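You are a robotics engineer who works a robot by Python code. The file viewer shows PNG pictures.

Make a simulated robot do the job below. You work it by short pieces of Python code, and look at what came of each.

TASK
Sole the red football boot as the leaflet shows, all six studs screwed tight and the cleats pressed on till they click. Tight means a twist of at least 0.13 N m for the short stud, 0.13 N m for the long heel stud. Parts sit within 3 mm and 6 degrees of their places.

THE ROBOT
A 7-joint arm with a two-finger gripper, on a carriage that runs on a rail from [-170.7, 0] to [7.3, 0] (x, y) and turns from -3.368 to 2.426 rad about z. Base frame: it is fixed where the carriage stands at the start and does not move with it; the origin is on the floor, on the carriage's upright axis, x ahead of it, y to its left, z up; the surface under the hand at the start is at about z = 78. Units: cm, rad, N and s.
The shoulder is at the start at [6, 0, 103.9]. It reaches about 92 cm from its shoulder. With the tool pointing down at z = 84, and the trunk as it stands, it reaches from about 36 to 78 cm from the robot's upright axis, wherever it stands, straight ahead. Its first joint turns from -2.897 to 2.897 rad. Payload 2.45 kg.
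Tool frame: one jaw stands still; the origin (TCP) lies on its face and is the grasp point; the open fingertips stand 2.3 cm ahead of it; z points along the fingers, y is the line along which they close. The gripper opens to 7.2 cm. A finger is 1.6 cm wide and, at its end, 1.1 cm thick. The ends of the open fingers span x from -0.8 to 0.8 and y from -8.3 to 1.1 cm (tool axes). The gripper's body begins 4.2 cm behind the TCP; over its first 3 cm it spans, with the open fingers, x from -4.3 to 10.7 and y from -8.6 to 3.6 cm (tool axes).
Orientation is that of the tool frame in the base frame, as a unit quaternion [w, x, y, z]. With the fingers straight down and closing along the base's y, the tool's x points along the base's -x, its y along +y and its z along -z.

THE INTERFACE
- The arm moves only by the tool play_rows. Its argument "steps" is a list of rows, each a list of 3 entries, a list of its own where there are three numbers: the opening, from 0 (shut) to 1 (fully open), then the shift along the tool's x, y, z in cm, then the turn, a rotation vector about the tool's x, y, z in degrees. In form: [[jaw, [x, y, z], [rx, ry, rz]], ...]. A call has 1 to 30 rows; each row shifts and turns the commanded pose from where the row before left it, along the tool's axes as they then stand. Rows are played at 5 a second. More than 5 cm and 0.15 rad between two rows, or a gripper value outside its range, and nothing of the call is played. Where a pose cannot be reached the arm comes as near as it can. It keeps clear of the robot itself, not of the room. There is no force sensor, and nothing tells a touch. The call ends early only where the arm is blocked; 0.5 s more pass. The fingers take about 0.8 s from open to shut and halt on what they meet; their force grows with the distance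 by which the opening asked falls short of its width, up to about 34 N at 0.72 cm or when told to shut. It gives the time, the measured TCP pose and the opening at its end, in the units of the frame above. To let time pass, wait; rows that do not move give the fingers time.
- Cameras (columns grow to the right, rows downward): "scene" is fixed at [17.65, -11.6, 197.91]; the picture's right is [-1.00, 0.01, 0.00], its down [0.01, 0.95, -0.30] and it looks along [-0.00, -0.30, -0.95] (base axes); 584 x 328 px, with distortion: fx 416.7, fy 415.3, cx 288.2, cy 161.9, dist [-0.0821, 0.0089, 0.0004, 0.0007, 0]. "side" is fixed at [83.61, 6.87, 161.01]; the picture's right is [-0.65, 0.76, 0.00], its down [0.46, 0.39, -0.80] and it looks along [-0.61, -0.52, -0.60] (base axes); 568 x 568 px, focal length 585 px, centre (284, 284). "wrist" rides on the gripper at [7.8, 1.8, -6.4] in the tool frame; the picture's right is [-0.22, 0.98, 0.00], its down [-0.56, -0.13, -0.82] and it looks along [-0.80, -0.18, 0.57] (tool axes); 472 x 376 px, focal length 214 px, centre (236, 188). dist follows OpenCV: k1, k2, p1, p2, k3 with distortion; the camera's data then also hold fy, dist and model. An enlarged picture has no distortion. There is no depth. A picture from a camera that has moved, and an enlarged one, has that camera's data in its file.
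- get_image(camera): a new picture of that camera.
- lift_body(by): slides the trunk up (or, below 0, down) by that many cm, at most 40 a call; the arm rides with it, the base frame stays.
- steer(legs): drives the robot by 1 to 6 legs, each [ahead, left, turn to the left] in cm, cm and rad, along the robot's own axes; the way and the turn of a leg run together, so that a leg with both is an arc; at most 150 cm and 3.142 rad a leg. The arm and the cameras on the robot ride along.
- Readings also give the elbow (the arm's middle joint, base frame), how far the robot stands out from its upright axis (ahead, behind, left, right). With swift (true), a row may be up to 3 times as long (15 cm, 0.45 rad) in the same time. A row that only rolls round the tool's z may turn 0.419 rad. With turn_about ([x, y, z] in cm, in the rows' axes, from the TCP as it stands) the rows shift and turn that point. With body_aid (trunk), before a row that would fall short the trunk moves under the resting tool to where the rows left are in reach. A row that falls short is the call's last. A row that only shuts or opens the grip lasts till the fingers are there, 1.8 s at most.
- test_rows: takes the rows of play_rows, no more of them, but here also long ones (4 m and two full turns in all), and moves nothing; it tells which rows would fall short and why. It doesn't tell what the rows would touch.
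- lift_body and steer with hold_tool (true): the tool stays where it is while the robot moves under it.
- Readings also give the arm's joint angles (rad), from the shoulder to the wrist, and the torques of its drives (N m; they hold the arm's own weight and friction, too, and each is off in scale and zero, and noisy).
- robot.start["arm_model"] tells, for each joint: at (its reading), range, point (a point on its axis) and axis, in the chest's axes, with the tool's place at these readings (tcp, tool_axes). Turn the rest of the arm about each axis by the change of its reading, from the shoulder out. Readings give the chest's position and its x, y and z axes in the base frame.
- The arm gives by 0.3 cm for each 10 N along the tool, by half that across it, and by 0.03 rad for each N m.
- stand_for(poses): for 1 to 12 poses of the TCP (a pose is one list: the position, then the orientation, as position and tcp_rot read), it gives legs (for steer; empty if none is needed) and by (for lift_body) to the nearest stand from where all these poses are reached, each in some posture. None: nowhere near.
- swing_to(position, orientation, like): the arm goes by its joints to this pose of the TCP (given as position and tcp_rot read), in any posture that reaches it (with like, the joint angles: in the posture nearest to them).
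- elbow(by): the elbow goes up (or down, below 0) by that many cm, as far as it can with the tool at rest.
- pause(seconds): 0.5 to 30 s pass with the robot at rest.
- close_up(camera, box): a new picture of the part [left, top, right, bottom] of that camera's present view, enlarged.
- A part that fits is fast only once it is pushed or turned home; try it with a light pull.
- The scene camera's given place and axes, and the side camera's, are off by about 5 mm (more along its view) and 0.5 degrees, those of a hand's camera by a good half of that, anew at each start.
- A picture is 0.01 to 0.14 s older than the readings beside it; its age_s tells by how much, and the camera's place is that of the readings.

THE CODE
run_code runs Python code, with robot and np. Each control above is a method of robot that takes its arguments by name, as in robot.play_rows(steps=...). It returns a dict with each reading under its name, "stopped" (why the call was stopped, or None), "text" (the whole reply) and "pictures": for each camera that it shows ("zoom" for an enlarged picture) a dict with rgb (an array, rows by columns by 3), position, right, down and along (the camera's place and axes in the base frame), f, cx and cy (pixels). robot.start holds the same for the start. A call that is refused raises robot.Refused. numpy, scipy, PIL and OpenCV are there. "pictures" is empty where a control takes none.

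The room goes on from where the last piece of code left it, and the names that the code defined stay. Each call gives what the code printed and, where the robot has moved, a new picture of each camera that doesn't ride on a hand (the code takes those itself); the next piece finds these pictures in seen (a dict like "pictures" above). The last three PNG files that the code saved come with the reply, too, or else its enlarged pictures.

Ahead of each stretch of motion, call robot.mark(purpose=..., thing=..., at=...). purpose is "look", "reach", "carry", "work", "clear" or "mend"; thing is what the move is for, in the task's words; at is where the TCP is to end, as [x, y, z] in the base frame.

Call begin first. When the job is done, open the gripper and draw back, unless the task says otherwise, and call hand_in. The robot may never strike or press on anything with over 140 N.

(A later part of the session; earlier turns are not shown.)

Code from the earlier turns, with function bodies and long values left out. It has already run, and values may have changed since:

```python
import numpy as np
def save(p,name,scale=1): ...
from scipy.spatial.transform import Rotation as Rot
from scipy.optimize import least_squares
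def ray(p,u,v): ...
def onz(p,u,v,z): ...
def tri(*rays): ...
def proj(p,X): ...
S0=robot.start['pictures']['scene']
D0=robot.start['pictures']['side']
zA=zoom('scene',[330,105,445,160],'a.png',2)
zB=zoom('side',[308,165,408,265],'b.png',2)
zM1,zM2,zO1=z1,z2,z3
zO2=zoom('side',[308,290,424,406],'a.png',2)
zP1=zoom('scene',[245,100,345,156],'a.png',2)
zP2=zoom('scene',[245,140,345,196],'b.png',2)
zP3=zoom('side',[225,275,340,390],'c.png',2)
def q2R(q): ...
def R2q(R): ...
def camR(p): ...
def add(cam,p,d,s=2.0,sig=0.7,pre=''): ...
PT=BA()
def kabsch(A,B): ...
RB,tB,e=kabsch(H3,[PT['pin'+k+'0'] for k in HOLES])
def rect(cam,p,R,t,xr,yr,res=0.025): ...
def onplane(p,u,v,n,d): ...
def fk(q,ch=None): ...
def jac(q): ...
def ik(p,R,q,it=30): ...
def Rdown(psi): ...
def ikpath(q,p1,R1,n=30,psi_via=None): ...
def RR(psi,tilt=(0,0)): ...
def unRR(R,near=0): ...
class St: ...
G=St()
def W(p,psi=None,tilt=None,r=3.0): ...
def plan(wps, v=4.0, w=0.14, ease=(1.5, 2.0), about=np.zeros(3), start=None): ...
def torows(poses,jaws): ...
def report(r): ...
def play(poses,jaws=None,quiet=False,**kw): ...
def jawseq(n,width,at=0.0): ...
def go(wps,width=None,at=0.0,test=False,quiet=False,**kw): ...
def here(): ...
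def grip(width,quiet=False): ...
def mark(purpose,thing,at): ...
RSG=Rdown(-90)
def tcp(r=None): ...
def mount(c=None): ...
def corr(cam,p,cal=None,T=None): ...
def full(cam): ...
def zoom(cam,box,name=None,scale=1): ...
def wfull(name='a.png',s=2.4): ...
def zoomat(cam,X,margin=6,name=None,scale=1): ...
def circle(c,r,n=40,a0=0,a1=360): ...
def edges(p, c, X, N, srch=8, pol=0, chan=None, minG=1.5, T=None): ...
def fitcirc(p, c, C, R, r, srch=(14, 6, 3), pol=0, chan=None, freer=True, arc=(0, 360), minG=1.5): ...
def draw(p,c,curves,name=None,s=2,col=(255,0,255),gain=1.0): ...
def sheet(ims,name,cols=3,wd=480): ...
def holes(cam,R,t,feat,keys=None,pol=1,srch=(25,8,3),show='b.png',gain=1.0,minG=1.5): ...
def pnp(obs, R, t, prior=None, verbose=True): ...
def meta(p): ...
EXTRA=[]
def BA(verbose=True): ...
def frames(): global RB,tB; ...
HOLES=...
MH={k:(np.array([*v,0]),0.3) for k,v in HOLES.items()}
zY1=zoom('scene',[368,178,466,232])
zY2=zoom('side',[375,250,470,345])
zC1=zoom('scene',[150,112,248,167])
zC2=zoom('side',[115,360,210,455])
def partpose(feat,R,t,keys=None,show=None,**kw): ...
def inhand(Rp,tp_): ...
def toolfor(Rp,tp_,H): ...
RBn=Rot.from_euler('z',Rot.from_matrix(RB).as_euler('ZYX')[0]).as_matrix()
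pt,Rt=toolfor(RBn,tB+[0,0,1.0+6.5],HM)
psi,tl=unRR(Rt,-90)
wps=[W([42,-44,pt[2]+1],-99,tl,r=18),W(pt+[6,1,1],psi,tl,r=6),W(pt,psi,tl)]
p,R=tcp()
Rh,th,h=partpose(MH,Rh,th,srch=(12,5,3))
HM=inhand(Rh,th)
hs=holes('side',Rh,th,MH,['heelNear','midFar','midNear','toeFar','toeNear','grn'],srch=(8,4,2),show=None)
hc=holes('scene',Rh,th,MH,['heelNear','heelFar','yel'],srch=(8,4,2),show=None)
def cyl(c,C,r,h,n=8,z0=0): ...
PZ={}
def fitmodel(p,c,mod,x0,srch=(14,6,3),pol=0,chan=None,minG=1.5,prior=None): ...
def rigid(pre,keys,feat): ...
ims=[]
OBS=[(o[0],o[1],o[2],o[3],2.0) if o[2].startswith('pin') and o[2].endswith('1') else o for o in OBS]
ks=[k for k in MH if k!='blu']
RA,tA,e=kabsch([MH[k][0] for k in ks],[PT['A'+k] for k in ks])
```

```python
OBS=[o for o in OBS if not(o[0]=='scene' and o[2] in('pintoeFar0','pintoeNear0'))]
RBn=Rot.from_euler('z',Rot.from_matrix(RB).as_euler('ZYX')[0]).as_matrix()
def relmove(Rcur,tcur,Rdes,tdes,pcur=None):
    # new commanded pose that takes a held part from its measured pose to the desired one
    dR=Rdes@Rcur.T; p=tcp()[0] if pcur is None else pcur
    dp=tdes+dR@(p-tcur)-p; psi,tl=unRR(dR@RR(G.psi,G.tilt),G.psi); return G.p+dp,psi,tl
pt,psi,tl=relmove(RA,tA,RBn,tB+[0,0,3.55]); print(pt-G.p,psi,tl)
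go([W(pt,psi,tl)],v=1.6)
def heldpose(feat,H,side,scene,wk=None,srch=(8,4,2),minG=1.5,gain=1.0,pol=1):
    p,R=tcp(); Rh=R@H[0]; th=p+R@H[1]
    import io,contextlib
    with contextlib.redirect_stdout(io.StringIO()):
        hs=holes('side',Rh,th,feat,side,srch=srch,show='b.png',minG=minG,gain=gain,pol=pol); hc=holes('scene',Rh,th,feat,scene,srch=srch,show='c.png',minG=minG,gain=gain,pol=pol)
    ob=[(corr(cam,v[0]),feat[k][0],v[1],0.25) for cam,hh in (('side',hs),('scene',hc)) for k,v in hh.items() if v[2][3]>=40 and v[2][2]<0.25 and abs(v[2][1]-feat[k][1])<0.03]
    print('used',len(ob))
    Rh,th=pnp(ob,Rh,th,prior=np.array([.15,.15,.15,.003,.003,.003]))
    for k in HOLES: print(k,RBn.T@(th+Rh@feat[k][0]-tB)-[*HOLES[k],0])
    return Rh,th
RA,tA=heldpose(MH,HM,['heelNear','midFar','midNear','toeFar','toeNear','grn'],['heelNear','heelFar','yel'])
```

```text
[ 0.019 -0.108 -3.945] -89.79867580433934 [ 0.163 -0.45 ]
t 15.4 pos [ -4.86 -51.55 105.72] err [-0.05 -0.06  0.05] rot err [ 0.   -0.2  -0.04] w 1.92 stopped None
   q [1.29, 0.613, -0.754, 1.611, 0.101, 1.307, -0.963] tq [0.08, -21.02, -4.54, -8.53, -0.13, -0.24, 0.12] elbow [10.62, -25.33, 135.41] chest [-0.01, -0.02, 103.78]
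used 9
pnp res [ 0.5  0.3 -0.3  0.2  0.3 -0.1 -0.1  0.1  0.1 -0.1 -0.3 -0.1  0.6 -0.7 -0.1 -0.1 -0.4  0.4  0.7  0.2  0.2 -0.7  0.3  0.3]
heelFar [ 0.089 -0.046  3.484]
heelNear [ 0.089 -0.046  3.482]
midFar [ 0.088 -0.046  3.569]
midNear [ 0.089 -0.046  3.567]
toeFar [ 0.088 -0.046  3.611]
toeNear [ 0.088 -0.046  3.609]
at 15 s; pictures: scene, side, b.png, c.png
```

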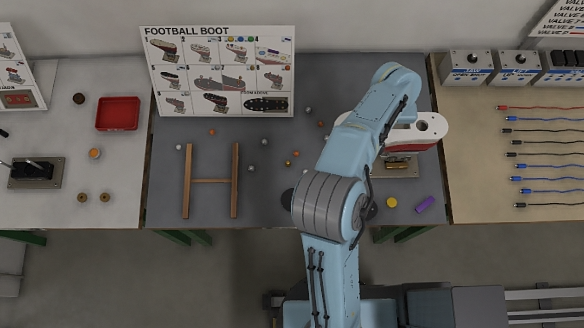

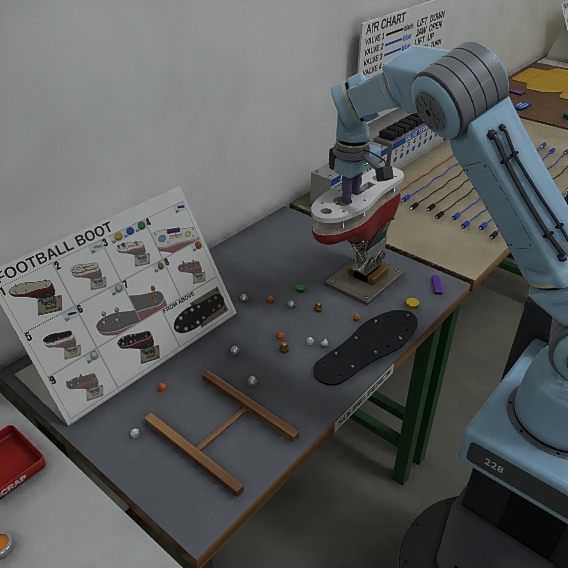

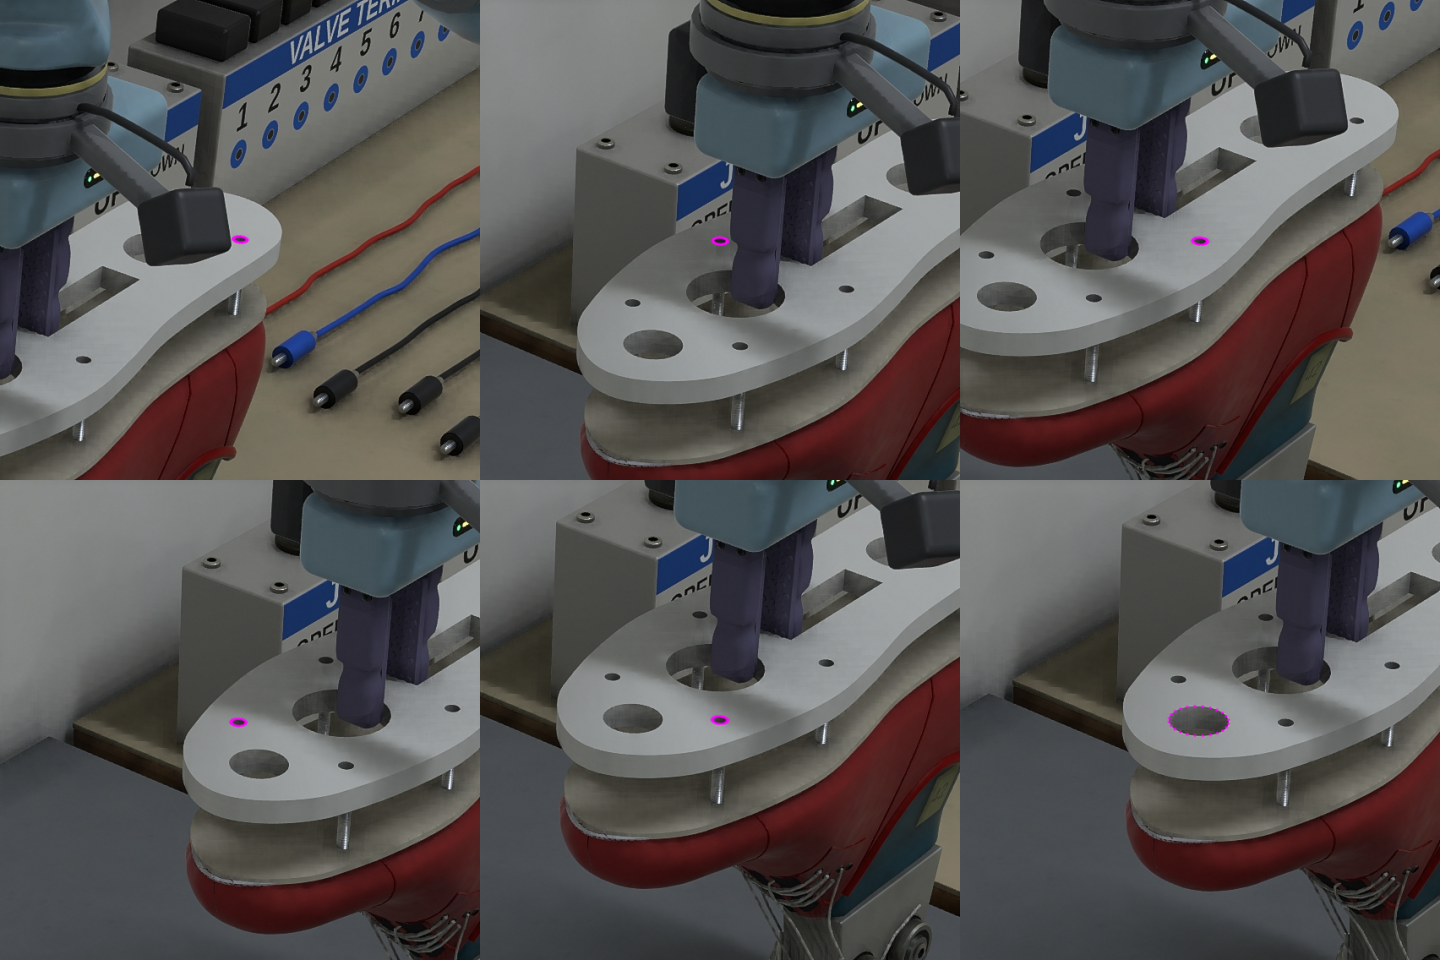

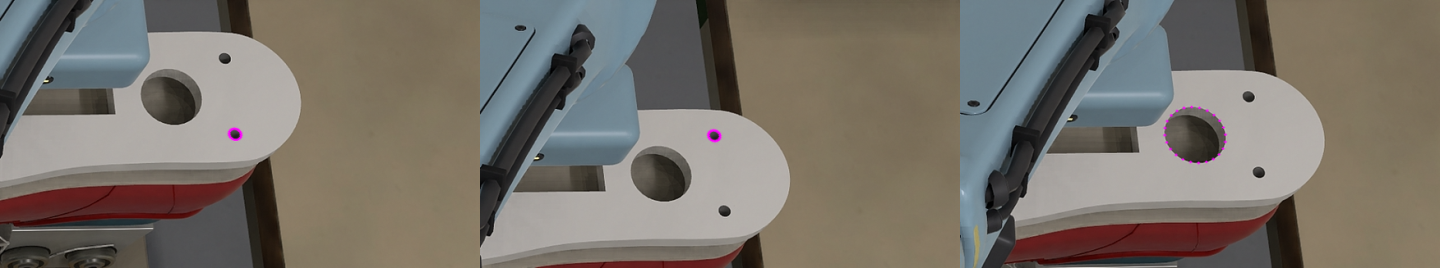

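```python
go([W(G.p+[-0.06,0.04,-0.2],tilt=G.tilt+[0,0.15],r=0.1),W(G.p+[-0.06,0.04,-1.0],tilt=G.tilt+[0,0.15])],v=0.35)
RA,tA=heldpose(MH,HM,['heelNear','midFar','midNear','toeFar','toeNear','grn'],['heelNear','heelFar','yel'])
wfull()
```

```text
t 16.7 pos [ -4.93 -51.51 104.79] err [-0.06 -0.06  0.12] rot err [-0.    0.14 -0.2 ] w 1.92 stopped None
   q [1.278, 0.632, -0.773, 1.63, 0.131, 1.278, -0.974] tq [0.76, -20.9, -4.47, -8.49, -0.18, -0.2, 0.09] elbow [11.17, -25.75, 135.01] chest [-0.05, 0.02, 104.02]
used 9
pnp res [ 0.9  0.5  0.3  0.2  0.4 -0.3  0.1 -0.  -0.3  0.  -0.4  0.   0.7 -0.3 -0.4 -0.8 -0.5  0.1  0.4  0.2 -0.2 -0.3  0.2  1.2]
heelFar [-0.049  0.031  2.616]
heelNear [-0.047  0.031  2.619]
midFar [-0.049  0.027  2.592]
midNear [-0.047  0.027  2.595]
toeFar [-0.049  0.025  2.58 ]
toeNear [-0.047  0.025  2.583]
at 17 s; pictures: scene, side, b.png, c.png, a.png
```

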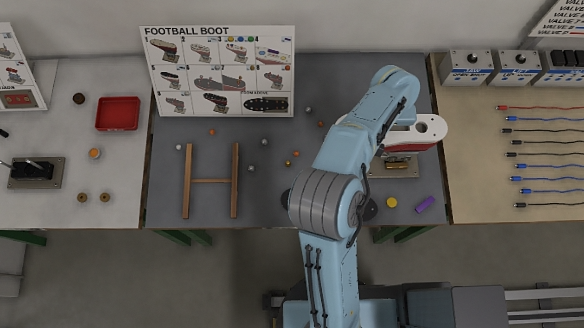

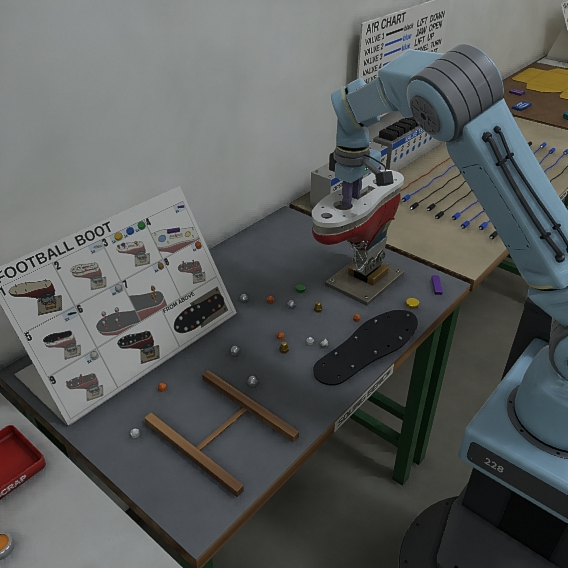

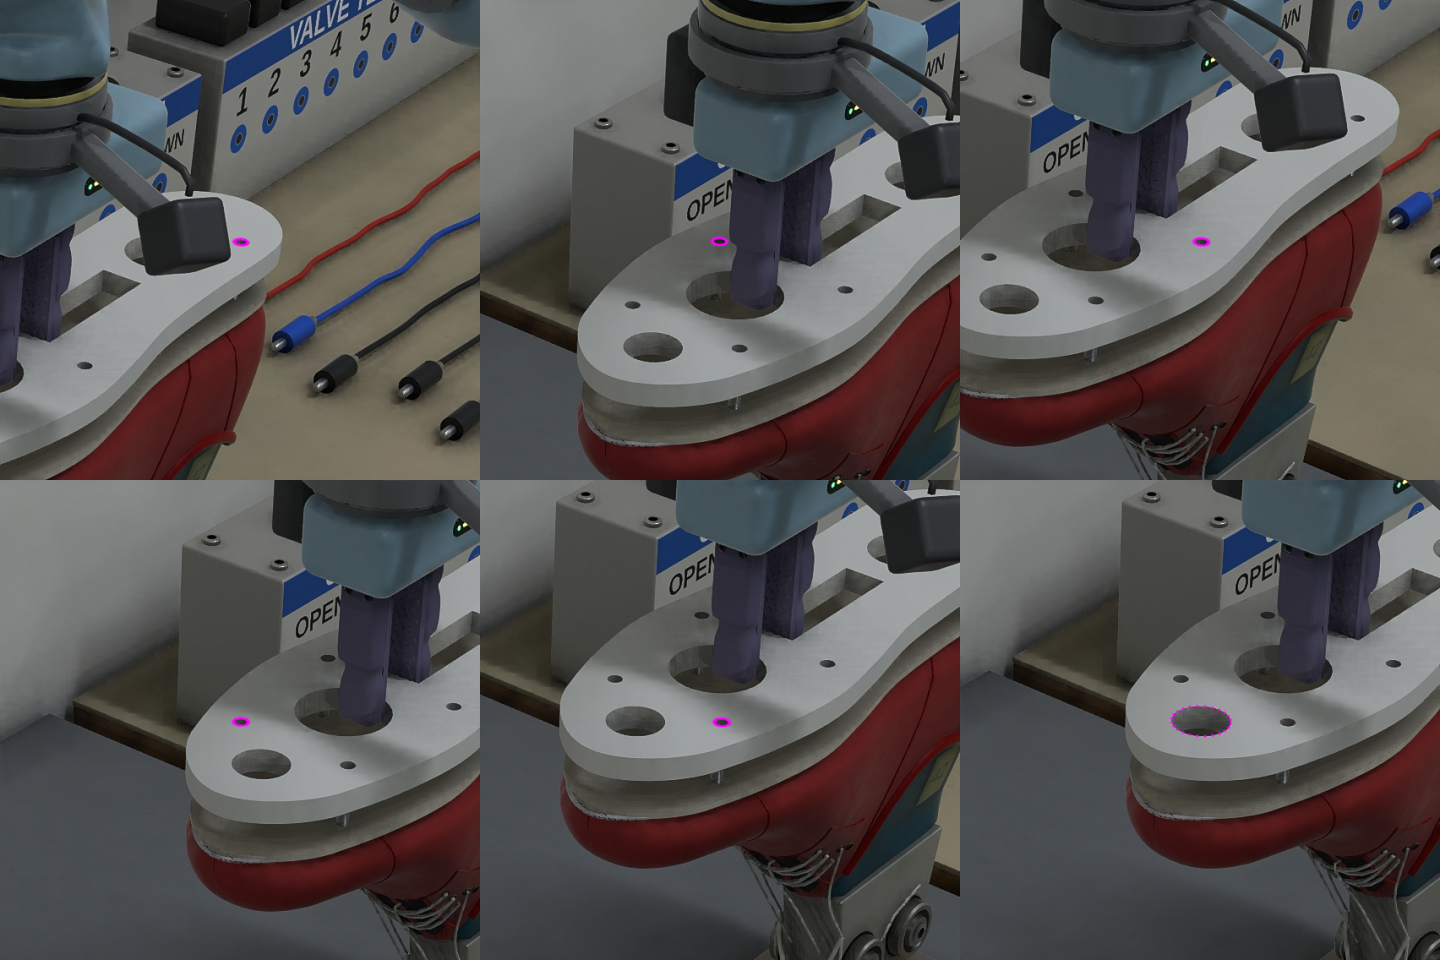

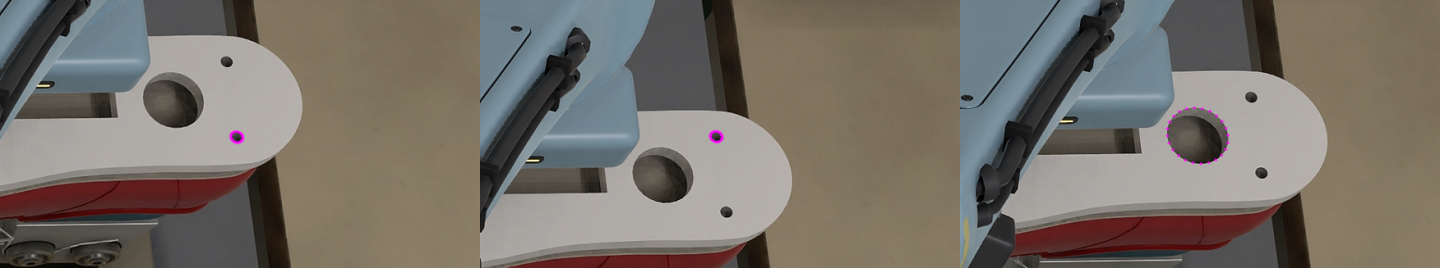

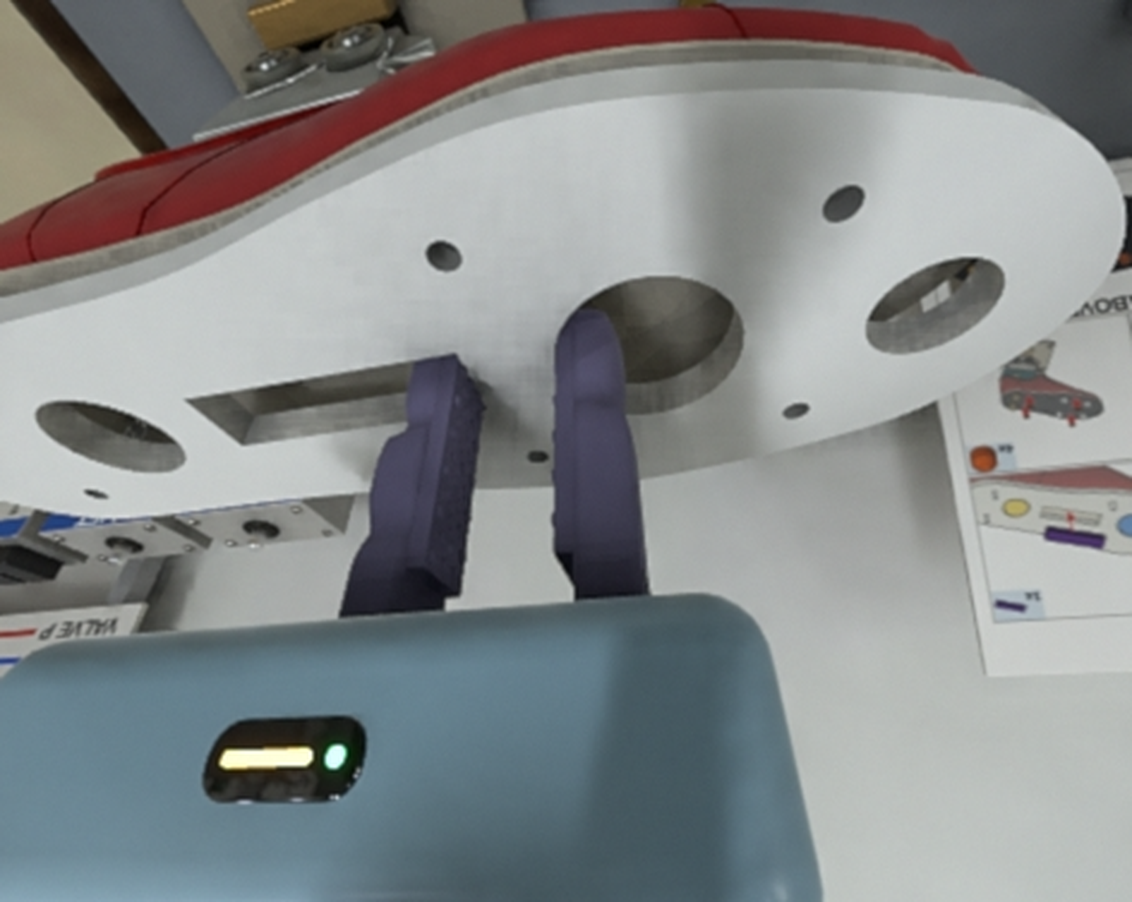

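```python
go([W(G.p+[0.02,-0.01,-1.72])],v=0.6)
RA,tA=heldpose(MH,HM,['grn'],['yel'])
z=zoomat('side',np.array([[-24,-56,103],[6,-46,100],[6,-56,100],[-24,-46,100]]),name='a.png',scale=2)
save(zY1,'b.png',2); save(zY2,'c.png',2)
```

```text
t 17.9 pos [ -4.92 -51.47 103.1 ] err [-0.07 -0.01  0.15] rot err [-0.    0.14 -0.28] w 1.92 stopped None
   q [1.283, 0.651, -0.761, 1.651, 0.164, 1.234, -0.972] tq [1.25, -19.64, -3.8, -7.22, -0.15, -0.05, -0.03] elbow [10.87, -26.31, 134.86] chest [-0.05, 0.05, 104.03]
used 2
pnp res [-0.1 -0.   0.1  0.2  0.6 -0.1  0.2  0.   0.   1.5]
heelFar [-0.009  0.058  0.984]
heelNear [-0.005  0.058  0.991]
midFar [-0.01   0.046  0.968]
midNear [-0.005  0.046  0.978]
toeFar [-0.009  0.041  0.962]
toeNear [-0.005  0.041  0.97 ]
at 18 s; pictures: scene, side, a.png, b.png, c.png
```

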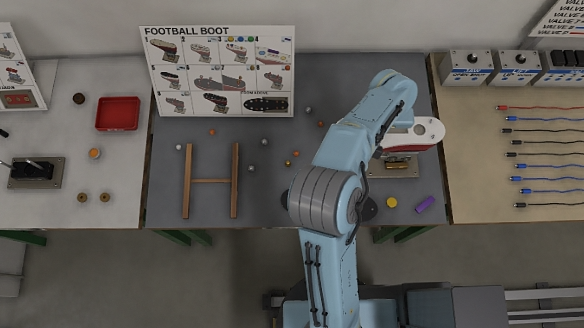

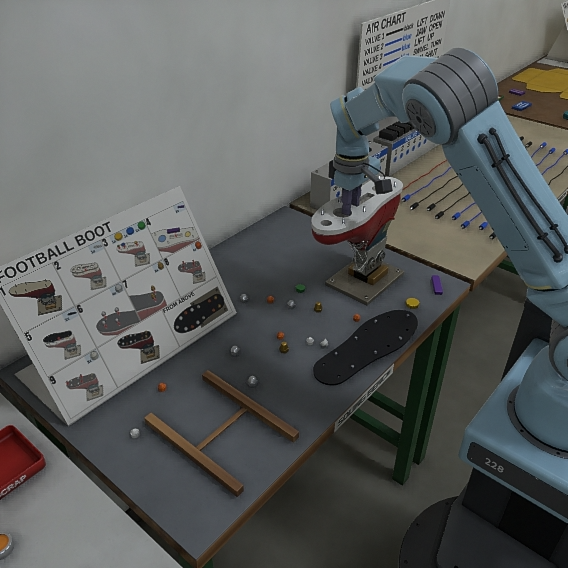

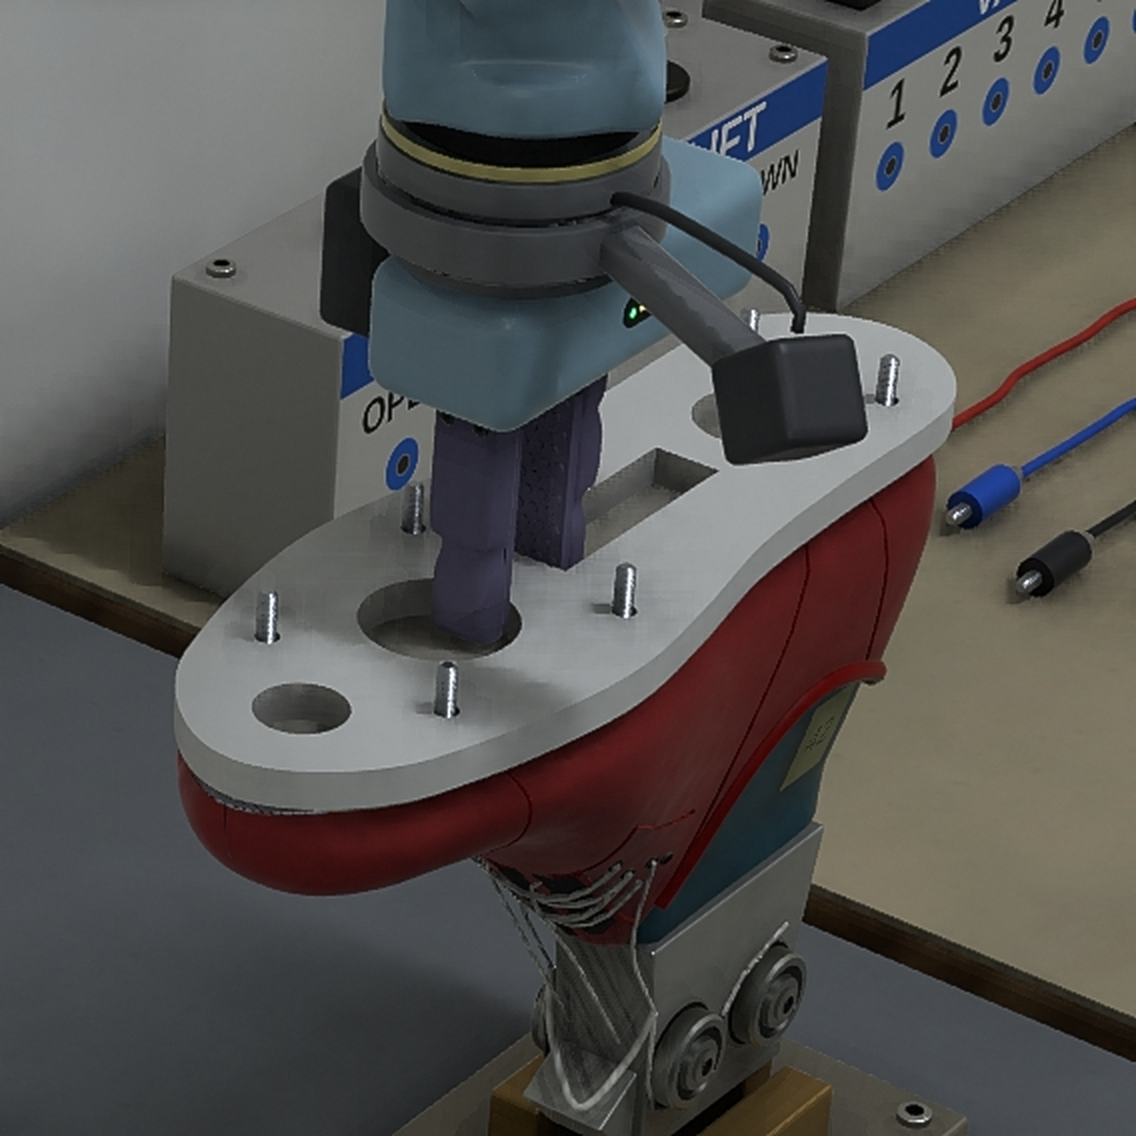

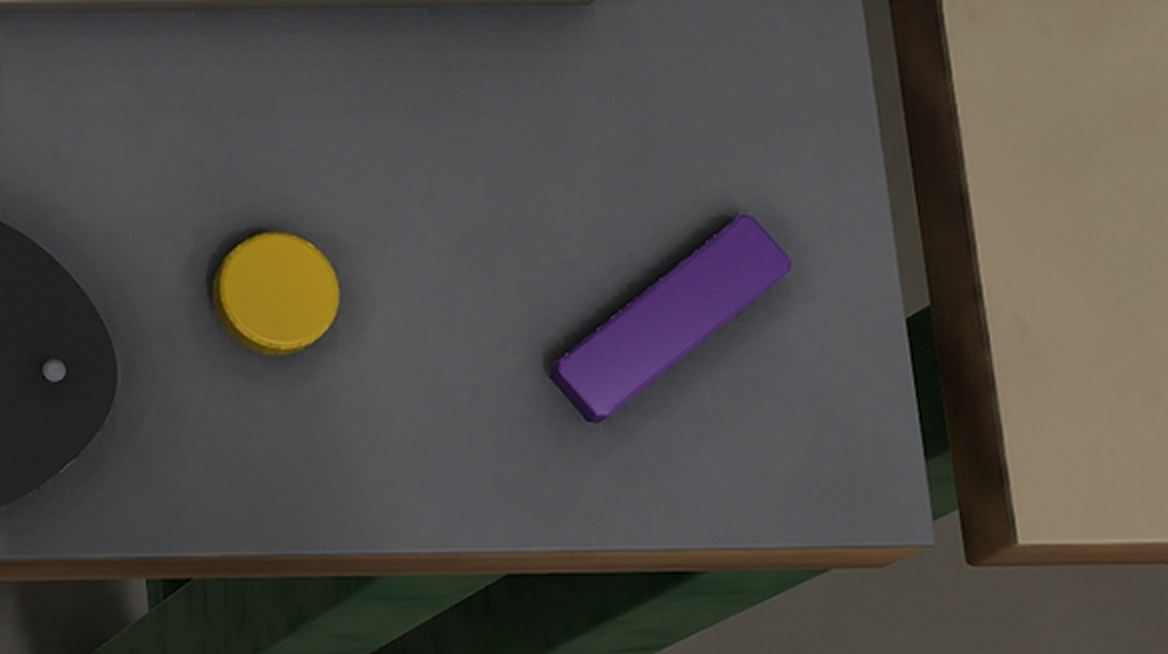

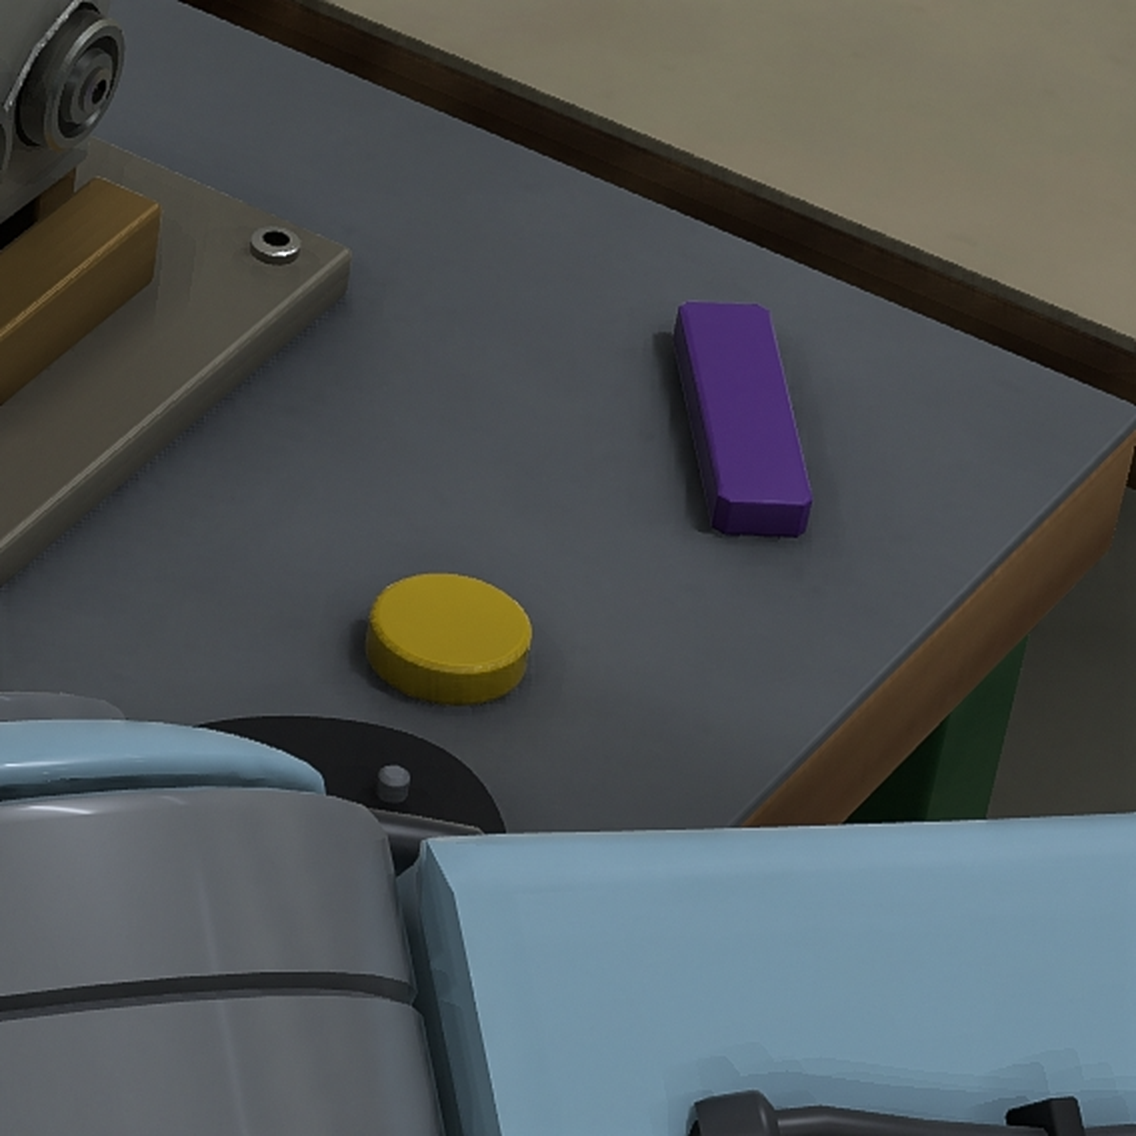

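```python
def fitmulti(views,mod,x0,srch=(6,3,2),chan='rgb',prior=None,minG=1.2,verbose=True):
    x0=np.array(x0,float);x=x0.copy()
    for s in srch:
        D=[]
        for p,c in views:
            X,N,T,key=mod(x,c,None); e,n,ok=edges(p,c,X,N,s*(2.5 if p.get('cam')=='wrist' and s>2 else 1),0,chan,minG,T=T); D.append((c,key,e,n,ok))
        def f(y):
            r=[((proj(c,mod(y,c,key)[0])-e)*n).sum(1)[ok] for c,key,e,n,ok in D]
            if prior is not None: r.append((y-x0)/np.array(prior)*0.5)
            return np.concatenate(r)
        so=least_squares(f,x,loss='cauchy',f_scale=max(0.5,s/6)); x=so.x
    if verbose: print('  fit',x,'med',round(float(np.median(np.abs(so.fun))),2),[int(d[4].sum()) for d in D],[len(d[4]) for d in D])
    return x
def m_cyl(C,r,h,c,key,R=np.eye(3),ch=0.06,back=True):
    # silhouette of a chamfered cylinder standing at C in frame R
    if key is None:
        v=R.T@(c['position']-C); key=(np.degrees(np.arctan2(v[1],v[0])),np.arctan2(v[2],np.hypot(v[0],v[1])))
    a,el=key; k=ch*0.45
    X1,N1=circle([0,0,k],r-k*0.5,20,a-80,a+80); X2,N2=circle([0,0,h-k*0.5],r-k*0.5,20,a+100,a+260)
    X=[X1];N=[N1]
    if back: X.append(X2);N.append(N2)
    T=[np.cross(n,[0,0,1.]) for n in N]
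    for s in (-90,90):
        n=np.array([np.cos(np.radians(a+s)),np.sin(np.radians(a+s)),0]); zz=np.linspace(0.15,h-0.15,4)
        X.append(r*n+zz[:,None]*[0,0,1]);N.append(np.tile(n,(4,1)));T.append(np.tile([0,0,1.],(4,1)))
    return np.vstack(X)@R.T+C,np.vstack(N)@R.T,np.vstack(T)@R.T,key
def m_prism(C,poly,h,c,key,R=np.eye(3),top='all',n=5):
    # poly: ccw 2D corners; edges: bottom edges of facing sides, top edges, silhouette verticals
    poly=np.array(poly);m=len(poly);E=np.roll(poly,-1,0)-poly;Ln=np.linalg.norm(E,axis=1);E=E/Ln[:,None];NN=np.c_[E[:,1],-E[:,0]]
    if key is None:
        v=R.T@(c['position']-C); d=v[:2]-poly; key=(NN*d).sum(1)/np.linalg.norm(d,axis=1)
    X=[];N=[];T=[]
    for i in range(m):
        if Ln[i]<0.35: continue
        for z,use in ((0,key[i]>0.15),(h,top=='all' or (top=='front' and key[i]>-0.3) or (top=='back' and key[i]<0))):
            if use:
                for s in np.linspace(0.2,0.8,n): X.append([*(poly[i]+E[i]*Ln[i]*s),z]);N.append([*NN[i],0]);T.append([*E[i],0])
    for i in range(m):
        if (key[i]>0)!=(key[i-1]>0):
            nn=NN[i]+NN[i-1];nn/=np.linalg.norm(nn)
            for z in np.linspace(0.25*h,0.75*h,3): X.append([*poly[i],z]);N.append([*nn,0]);T.append([0,0,1])
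    return np.array(X)@R.T+C,np.array(N)@R.T,np.array(T)@R.T,key
def Rz(a): return Rot.from_euler('z',a,degrees=True).as_matrix()
def hexpoly(af): a=np.radians(np.arange(6)*60+30); return af/np.sqrt(3)*np.c_[np.cos(a),np.sin(a)]   # flats face 0,60,..
def boxpoly(L,Wd): return np.array([[L,-Wd],[L,Wd],[-L,Wd],[-L,-Wd]])/2
def crop(p,c,X,curves,half=None,s=4,gain=1.3):
    uv=proj(c,X); cen=(uv.max(0)+uv.min(0))/2; hh=int((np.ptp(uv,axis=0).max()/2*1.5+8)*s)
    im=draw(p,c,curves,s=s,gain=gain); u,v=(cen*s).astype(int); u=np.clip(u,0,im.shape[1]-1); v=np.clip(v,0,im.shape[0]-1)
    return np.pad(im,((hh,hh),(hh,hh),(0,0)))[v:v+2*hh,u:u+2*hh]
def V(cam,p): return (p,corr(cam,p))
ims=[]
def showfit(views,mod,x):
    for p,c in views:
        X=mod(x,c,None)[0]; ims.append(crop(p,c,X,[X],s=2 if p.get('cam')=='wrist' else 4))
vy=[V('scene',zY1),V('side',zY2)]
X,e=tri(ray(vy[0][1],280/2,290/2),ray(vy[1][1],450/2,620/2)); print(X,e)
mod=lambda x,c,k:m_cyl(x[:3],x[3],x[4],c,k)
xy=fitmulti(vy,mod,[X[0],X[1],X[2]-0.9,1.45,0.9]); showfit(vy,mod,xy)
X,e=tri(ray(vy[0][1],675/2,317/2),ray(vy[1][1],745/2,400/2)); print(X,e)
mod=lambda x,c,k:m_prism(x[:3],boxpoly(x[4],x[5]),x[6],c,k,Rz(x[3]),top='back')
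xs_=fitmulti(vy,mod,[X[0],X[1],X[2]-0.9,40,6.5,1.7,0.9]); showfit(vy,mod,xs_)
TZ=xy[2]
vg=[V('side',zP3)]; X=onz(vg[0][1],745/2,122/2,TZ+0.9)
mod=lambda x,c,k:m_cyl(np.r_[x[:2],TZ],x[2],x[3],c,k)
xg=fitmulti(vg,mod,[X[0],X[1],1.05,0.9]); showfit(vg,mod,xg)
sheet(ims,'a.png'); save(zC1,'b.png',2); save(zC2,'c.png',2)
```

```text
[-13.715 -37.995  79.002] [0.02353828208732138, 0.023538282087315905]
  fit [-13.722 -37.979  78.114   1.479   0.87 ] med 0.21 [48, 48] [48, 48]
[-23.516 -37.178  79.022] [0.022279064536652803, 0.022279064536659537]
  fit [-23.564 -37.224  78.123  35.476   6.565   1.79    0.833] med 0.2 [21, 26] [21, 26]
  fit [ -1.453 -60.609   1.083   0.904] med 0.15 [48] [48]
at 18 s; pictures: a.png, b.png, c.png
```

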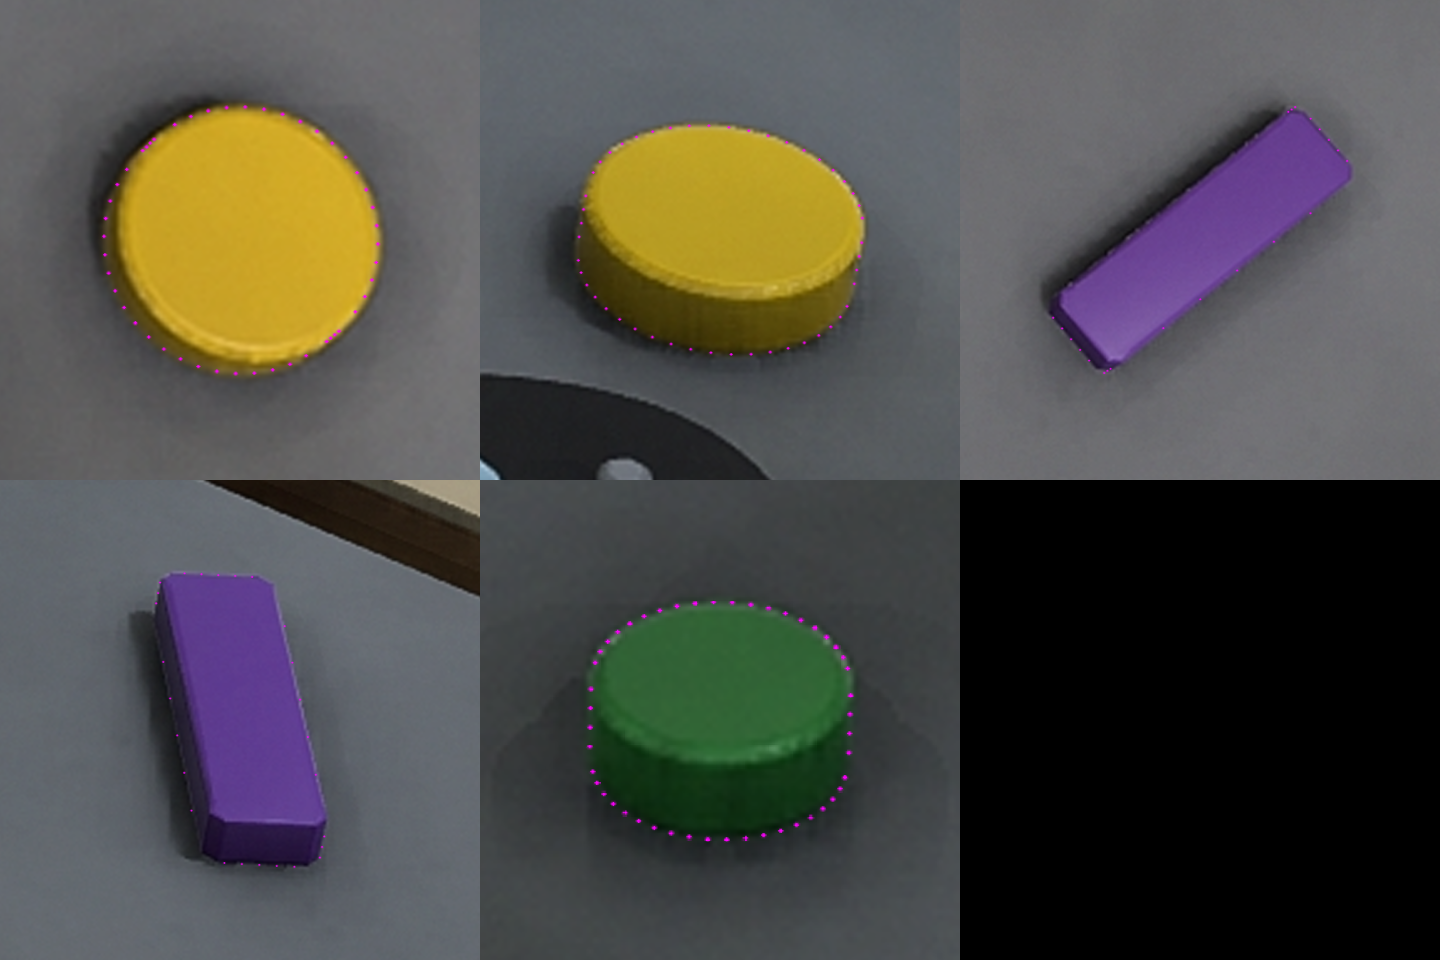

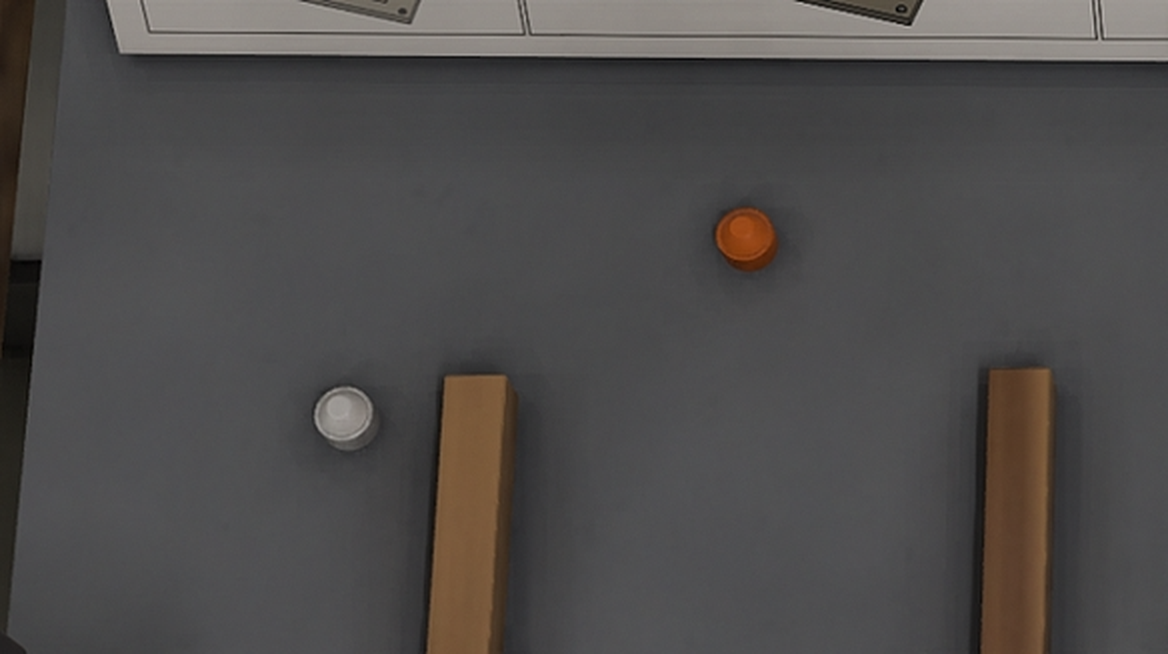

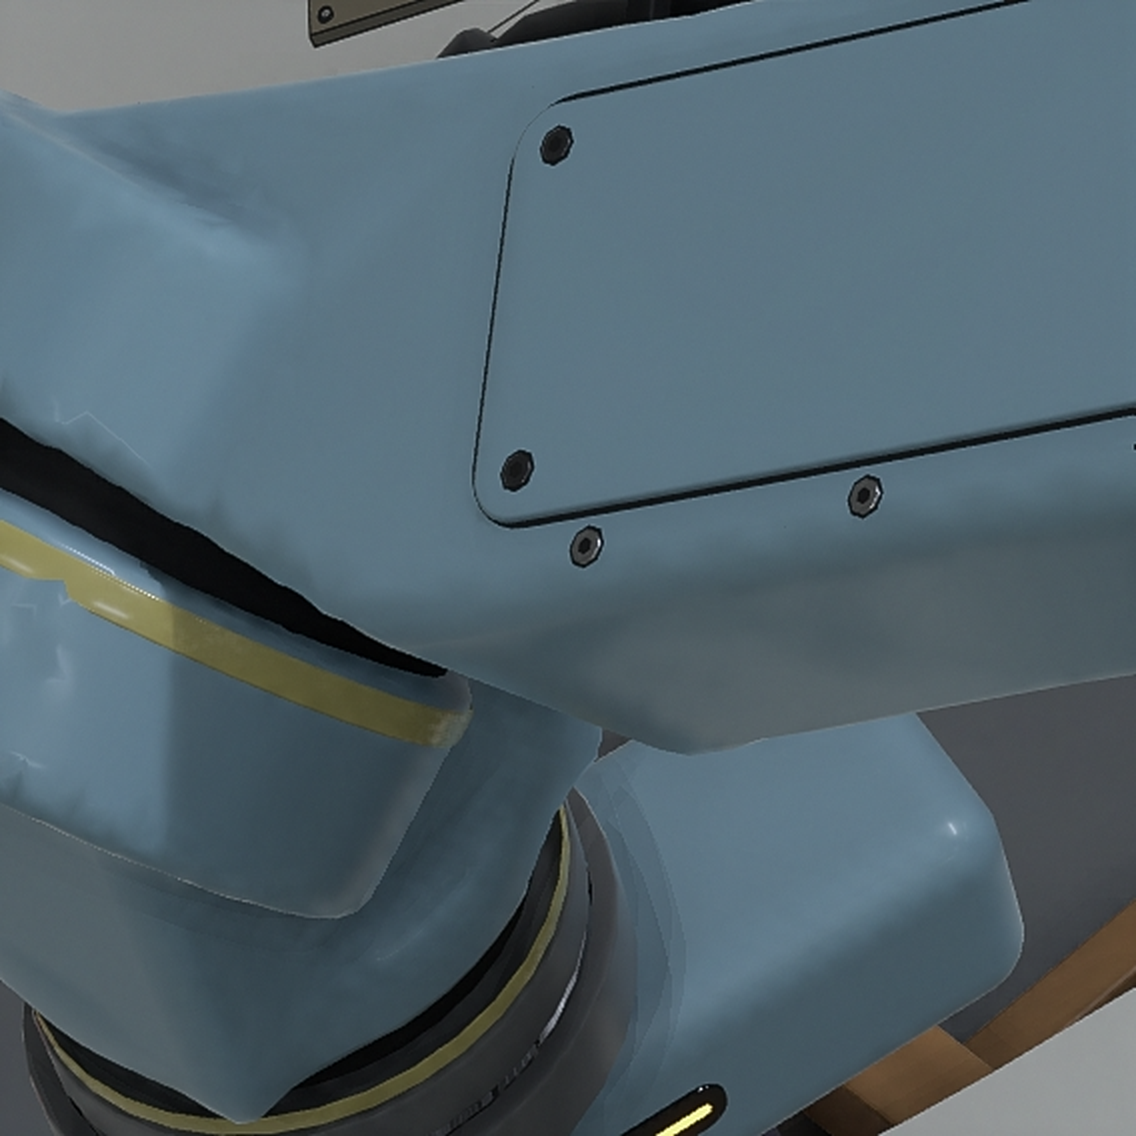

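```python
ims=[]; TZ=78.05
zC2=zoom('side',[115,360,210,455]); zC3=zoom('side',[135,360,310,505])
vP1,vP2,vP3,vC1,vC2=V('scene',zP1),V('scene',zP2),V('side',zP3),V('scene',zC1),V('side',zC2)
PARTS={'yel':xy[:3].copy(),'grn':np.r_[xg[:2],TZ],'shank':xs_[:3].copy()}; YAW={'shank':xs_[3]}
mh=lambda x,c,k:m_prism(x[:3],hexpoly(x[4]),x[5],c,k,Rz(x[3]),top='front')
for n,va,ua,ub,hh in [('s1',vP1,(737,115),(187,225),.8),('s2',vP1,(951,444),(656,287),.8),('s3',vP1,(230,487),(100,737),.8),('s4',vP2,(76,329),(271,1040),.8),('g1',vP2,(1073,170),(921,318),.8),('g2',vP2,(501,277),(584,722),.8)]:
    X,e=tri(ray(va[1],*np.array(ua)/2),ray(vP3[1],*np.array(ub)/2)); print(n,X,e)
    a0={'s1':8,'s2':30,'s3':10,'s4':38,'g1':5,'g2':30}[n]
    best=None
    for a in (a0,-a0):
        x=fitmulti([va,vP3],mh,[X[0],X[1],TZ,a,1.7,0.8],srch=(4,2.5,1.5),prior=[1,1,.1,30,.1,.1],verbose=False)
        sc=0
        for p,c in (va,vP3):
            Xm,N,T,_=mh(x,c,None); e,nn,ok=edges(p,c,Xm,N,1.5,0,'rgb',2,T=T); sc+=(ok&(np.abs(((e-proj(c,Xm))*nn).sum(1))<0.5)).mean()
        if best is None or sc>best[0]: best=(sc,x)
    x=best[1]; print('  ',best); PARTS[n]=x[:3];YAW[n]=x[3]; showfit([va,vP3],mh,x)
sheet(ims,'a.png',cols=4,wd=360); ims=[]
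mc=lambda x,c,k:m_cyl(x[:3],x[3],x[4],c,k,back=False)
for n,va,ua,vb,ub in [('o1',vP1,(881,279),vP3,(449,236)),('o2',vP2,(598,156),vP3,(546,590)),('w1',vP2,(709,371),vP3,(842,647))]:
    X,e=tri(ray(va[1],*np.array(ua)/2),ray(vb[1],*np.array(ub)/2)); print(n,X,e)
    x=fitmulti([va,vb],mc,[X[0],X[1],TZ,0.75,0.8],srch=(4,2.5,1.5),prior=[1,1,.1,.1,.1]); PARTS[n]=x[:3]; showfit([va,vb],mc,x)
for n,va,ua in [('o3',V('scene',zO1),(793,62)),('o4',vC1,(745,235)),('w2',vC1,(344,413))]:
    X=onz(va[1],*np.array(ua)/2,TZ+0.8); vb=V('side',zO2) if n=='o3' else vC2
    x=fitmulti([va,vb],mc,[X[0],X[1],TZ,0.75,0.8],srch=(4,2.5,1.5),prior=[1,1,.1,.1,.1]); PARTS[n]=x[:3]; showfit([va,vb],mc,x)
PARTS['w3']=onz(vP2[1],762/2,472/2,TZ+0.7)
sheet(ims,'b.png',cols=4,wd=360)
for k,v in PARTS.items(): print(k,v,YAW.get(k))
save(zC3,'c.png',2)
cS=corr('scene',S0);cD=corr('side',D0)
for nm,a,b in [('leaf br',(294,117),(235,316)),('leaf bl',(160,116),(68,424)),('leaf tr',(295,26),(181,187))]:
    print(nm,tri(ray(cS,*a),ray(cD,*b)))
```

```text
s1 [  9.863 -67.94   78.854] [0.00279164842922646, 0.002791648429196742]
   (np.float64(1.28319783197832), array([  9.865, -67.925,  78.049,   8.969,   1.71 ,   0.871]))
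s2 [  4.484 -58.39   78.77 ] [0.019131607817090973, 0.019131607817097017]
   (np.float64(1.144308943089431), array([  4.539, -58.34 ,  78.271,  32.566,   1.692,   0.627]))
s3 [ 23.456 -57.387  78.93 ] [0.01758926601661592, 0.017589266016591262]
   (np.float64(1.8333333333333333), array([ 23.47 , -57.416,  78.011,  12.294,   1.709,   0.857]))
s4 [ 27.342 -48.964  78.831] [0.006247504503538793, 0.006247504503540767]
   (np.float64(1.5), array([ 27.344, -48.947,  78.   , -20.205,   1.71 ,   0.841]))
g1 [  1.599 -52.958  78.942] [0.0321686509344197, 0.0321686509344191]
   (np.float64(1.7777777777777777), array([  1.56 , -53.007,  78.077, -12.155,   1.689,   0.83 ]))
g2 [ 16.436 -50.274  78.723] [0.003916649293343118, 0.003916649293338734]
   (np.float64(1.8055555555555554), array([ 16.446, -50.268,  78.047,  31.452,   1.693,   0.823]))
o1 [  6.164 -63.149  78.782] [0.014356004869813737, 0.0143560048698181]
  fit [  6.156 -63.182  78.003   0.732   0.8  ] med 0.15 [28, 28] [28, 28]
o2 [ 13.876 -53.534  78.747] [0.0035543231721067423, 0.0035543231721180033]
  fit [ 13.881 -53.528  77.981   0.728   0.8  ] med 0.14 [28, 28] [28, 28]
w1 [ 11.141 -47.669  78.717] [0.00939032585408678, 0.009390325854091237]
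  fit [ 11.148 -47.666  78.056   0.743   0.8  ] med 0.23 [28, 28] [28, 28]
  fit [ -1.374 -44.631  77.991   0.731   0.8  ] med 0.19 [28, 28] [28, 28]
  fit [ 39.657 -61.047  77.918   0.739   0.8  ] med 0.16 [28, 28] [28, 28]
  fit [ 49.802 -56.164  77.959   0.745   0.8  ] med 0.18 [28, 28] [28, 28]
yel [-13.722 -37.979  78.114] None
grn [ -1.453 -60.609  78.05 ] None
shank [-23.564 -37.224  78.123] 35.476254143484695
s1 [  9.865 -67.925  78.049] 8.969225668625956
s2 [  4.539 -58.34   78.271] 32.565766461086405
s3 [ 23.47  -57.416  78.011] 12.294319315987096
s4 [ 27.344 -48.947  78.   ] -20.204706727317024
g1 [  1.56  -53.007  78.077] -12.15458505747973
g2 [ 16.446 -50.268  78.047] 31.452194055426776
o1 [  6.156 -63.182  78.003] None
o2 [ 13.881 -53.528  77.981] None
w1 [ 11.148 -47.666  78.056] None
o3 [ -1.374 -44.631  77.991] None
o4 [ 39.657 -61.047  77.918] None
w2 [ 49.802 -56.164  77.959] None
w3 [  9.869 -44.972  78.75 ] None
leaf br (array([ 14.341, -66.398,  77.096]), [0.08628034781989387, 0.08628034781994512])
leaf bl (array([ 56.425, -66.594,  78.717]), [0.025310762385886355, 0.02531076238590665])
leaf tr (array([ 14.169, -80.621, 104.262]), [0.059740344723391896, 0.05974034472338219])
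at 18 s; pictures: a.png, b.png, c.png
```

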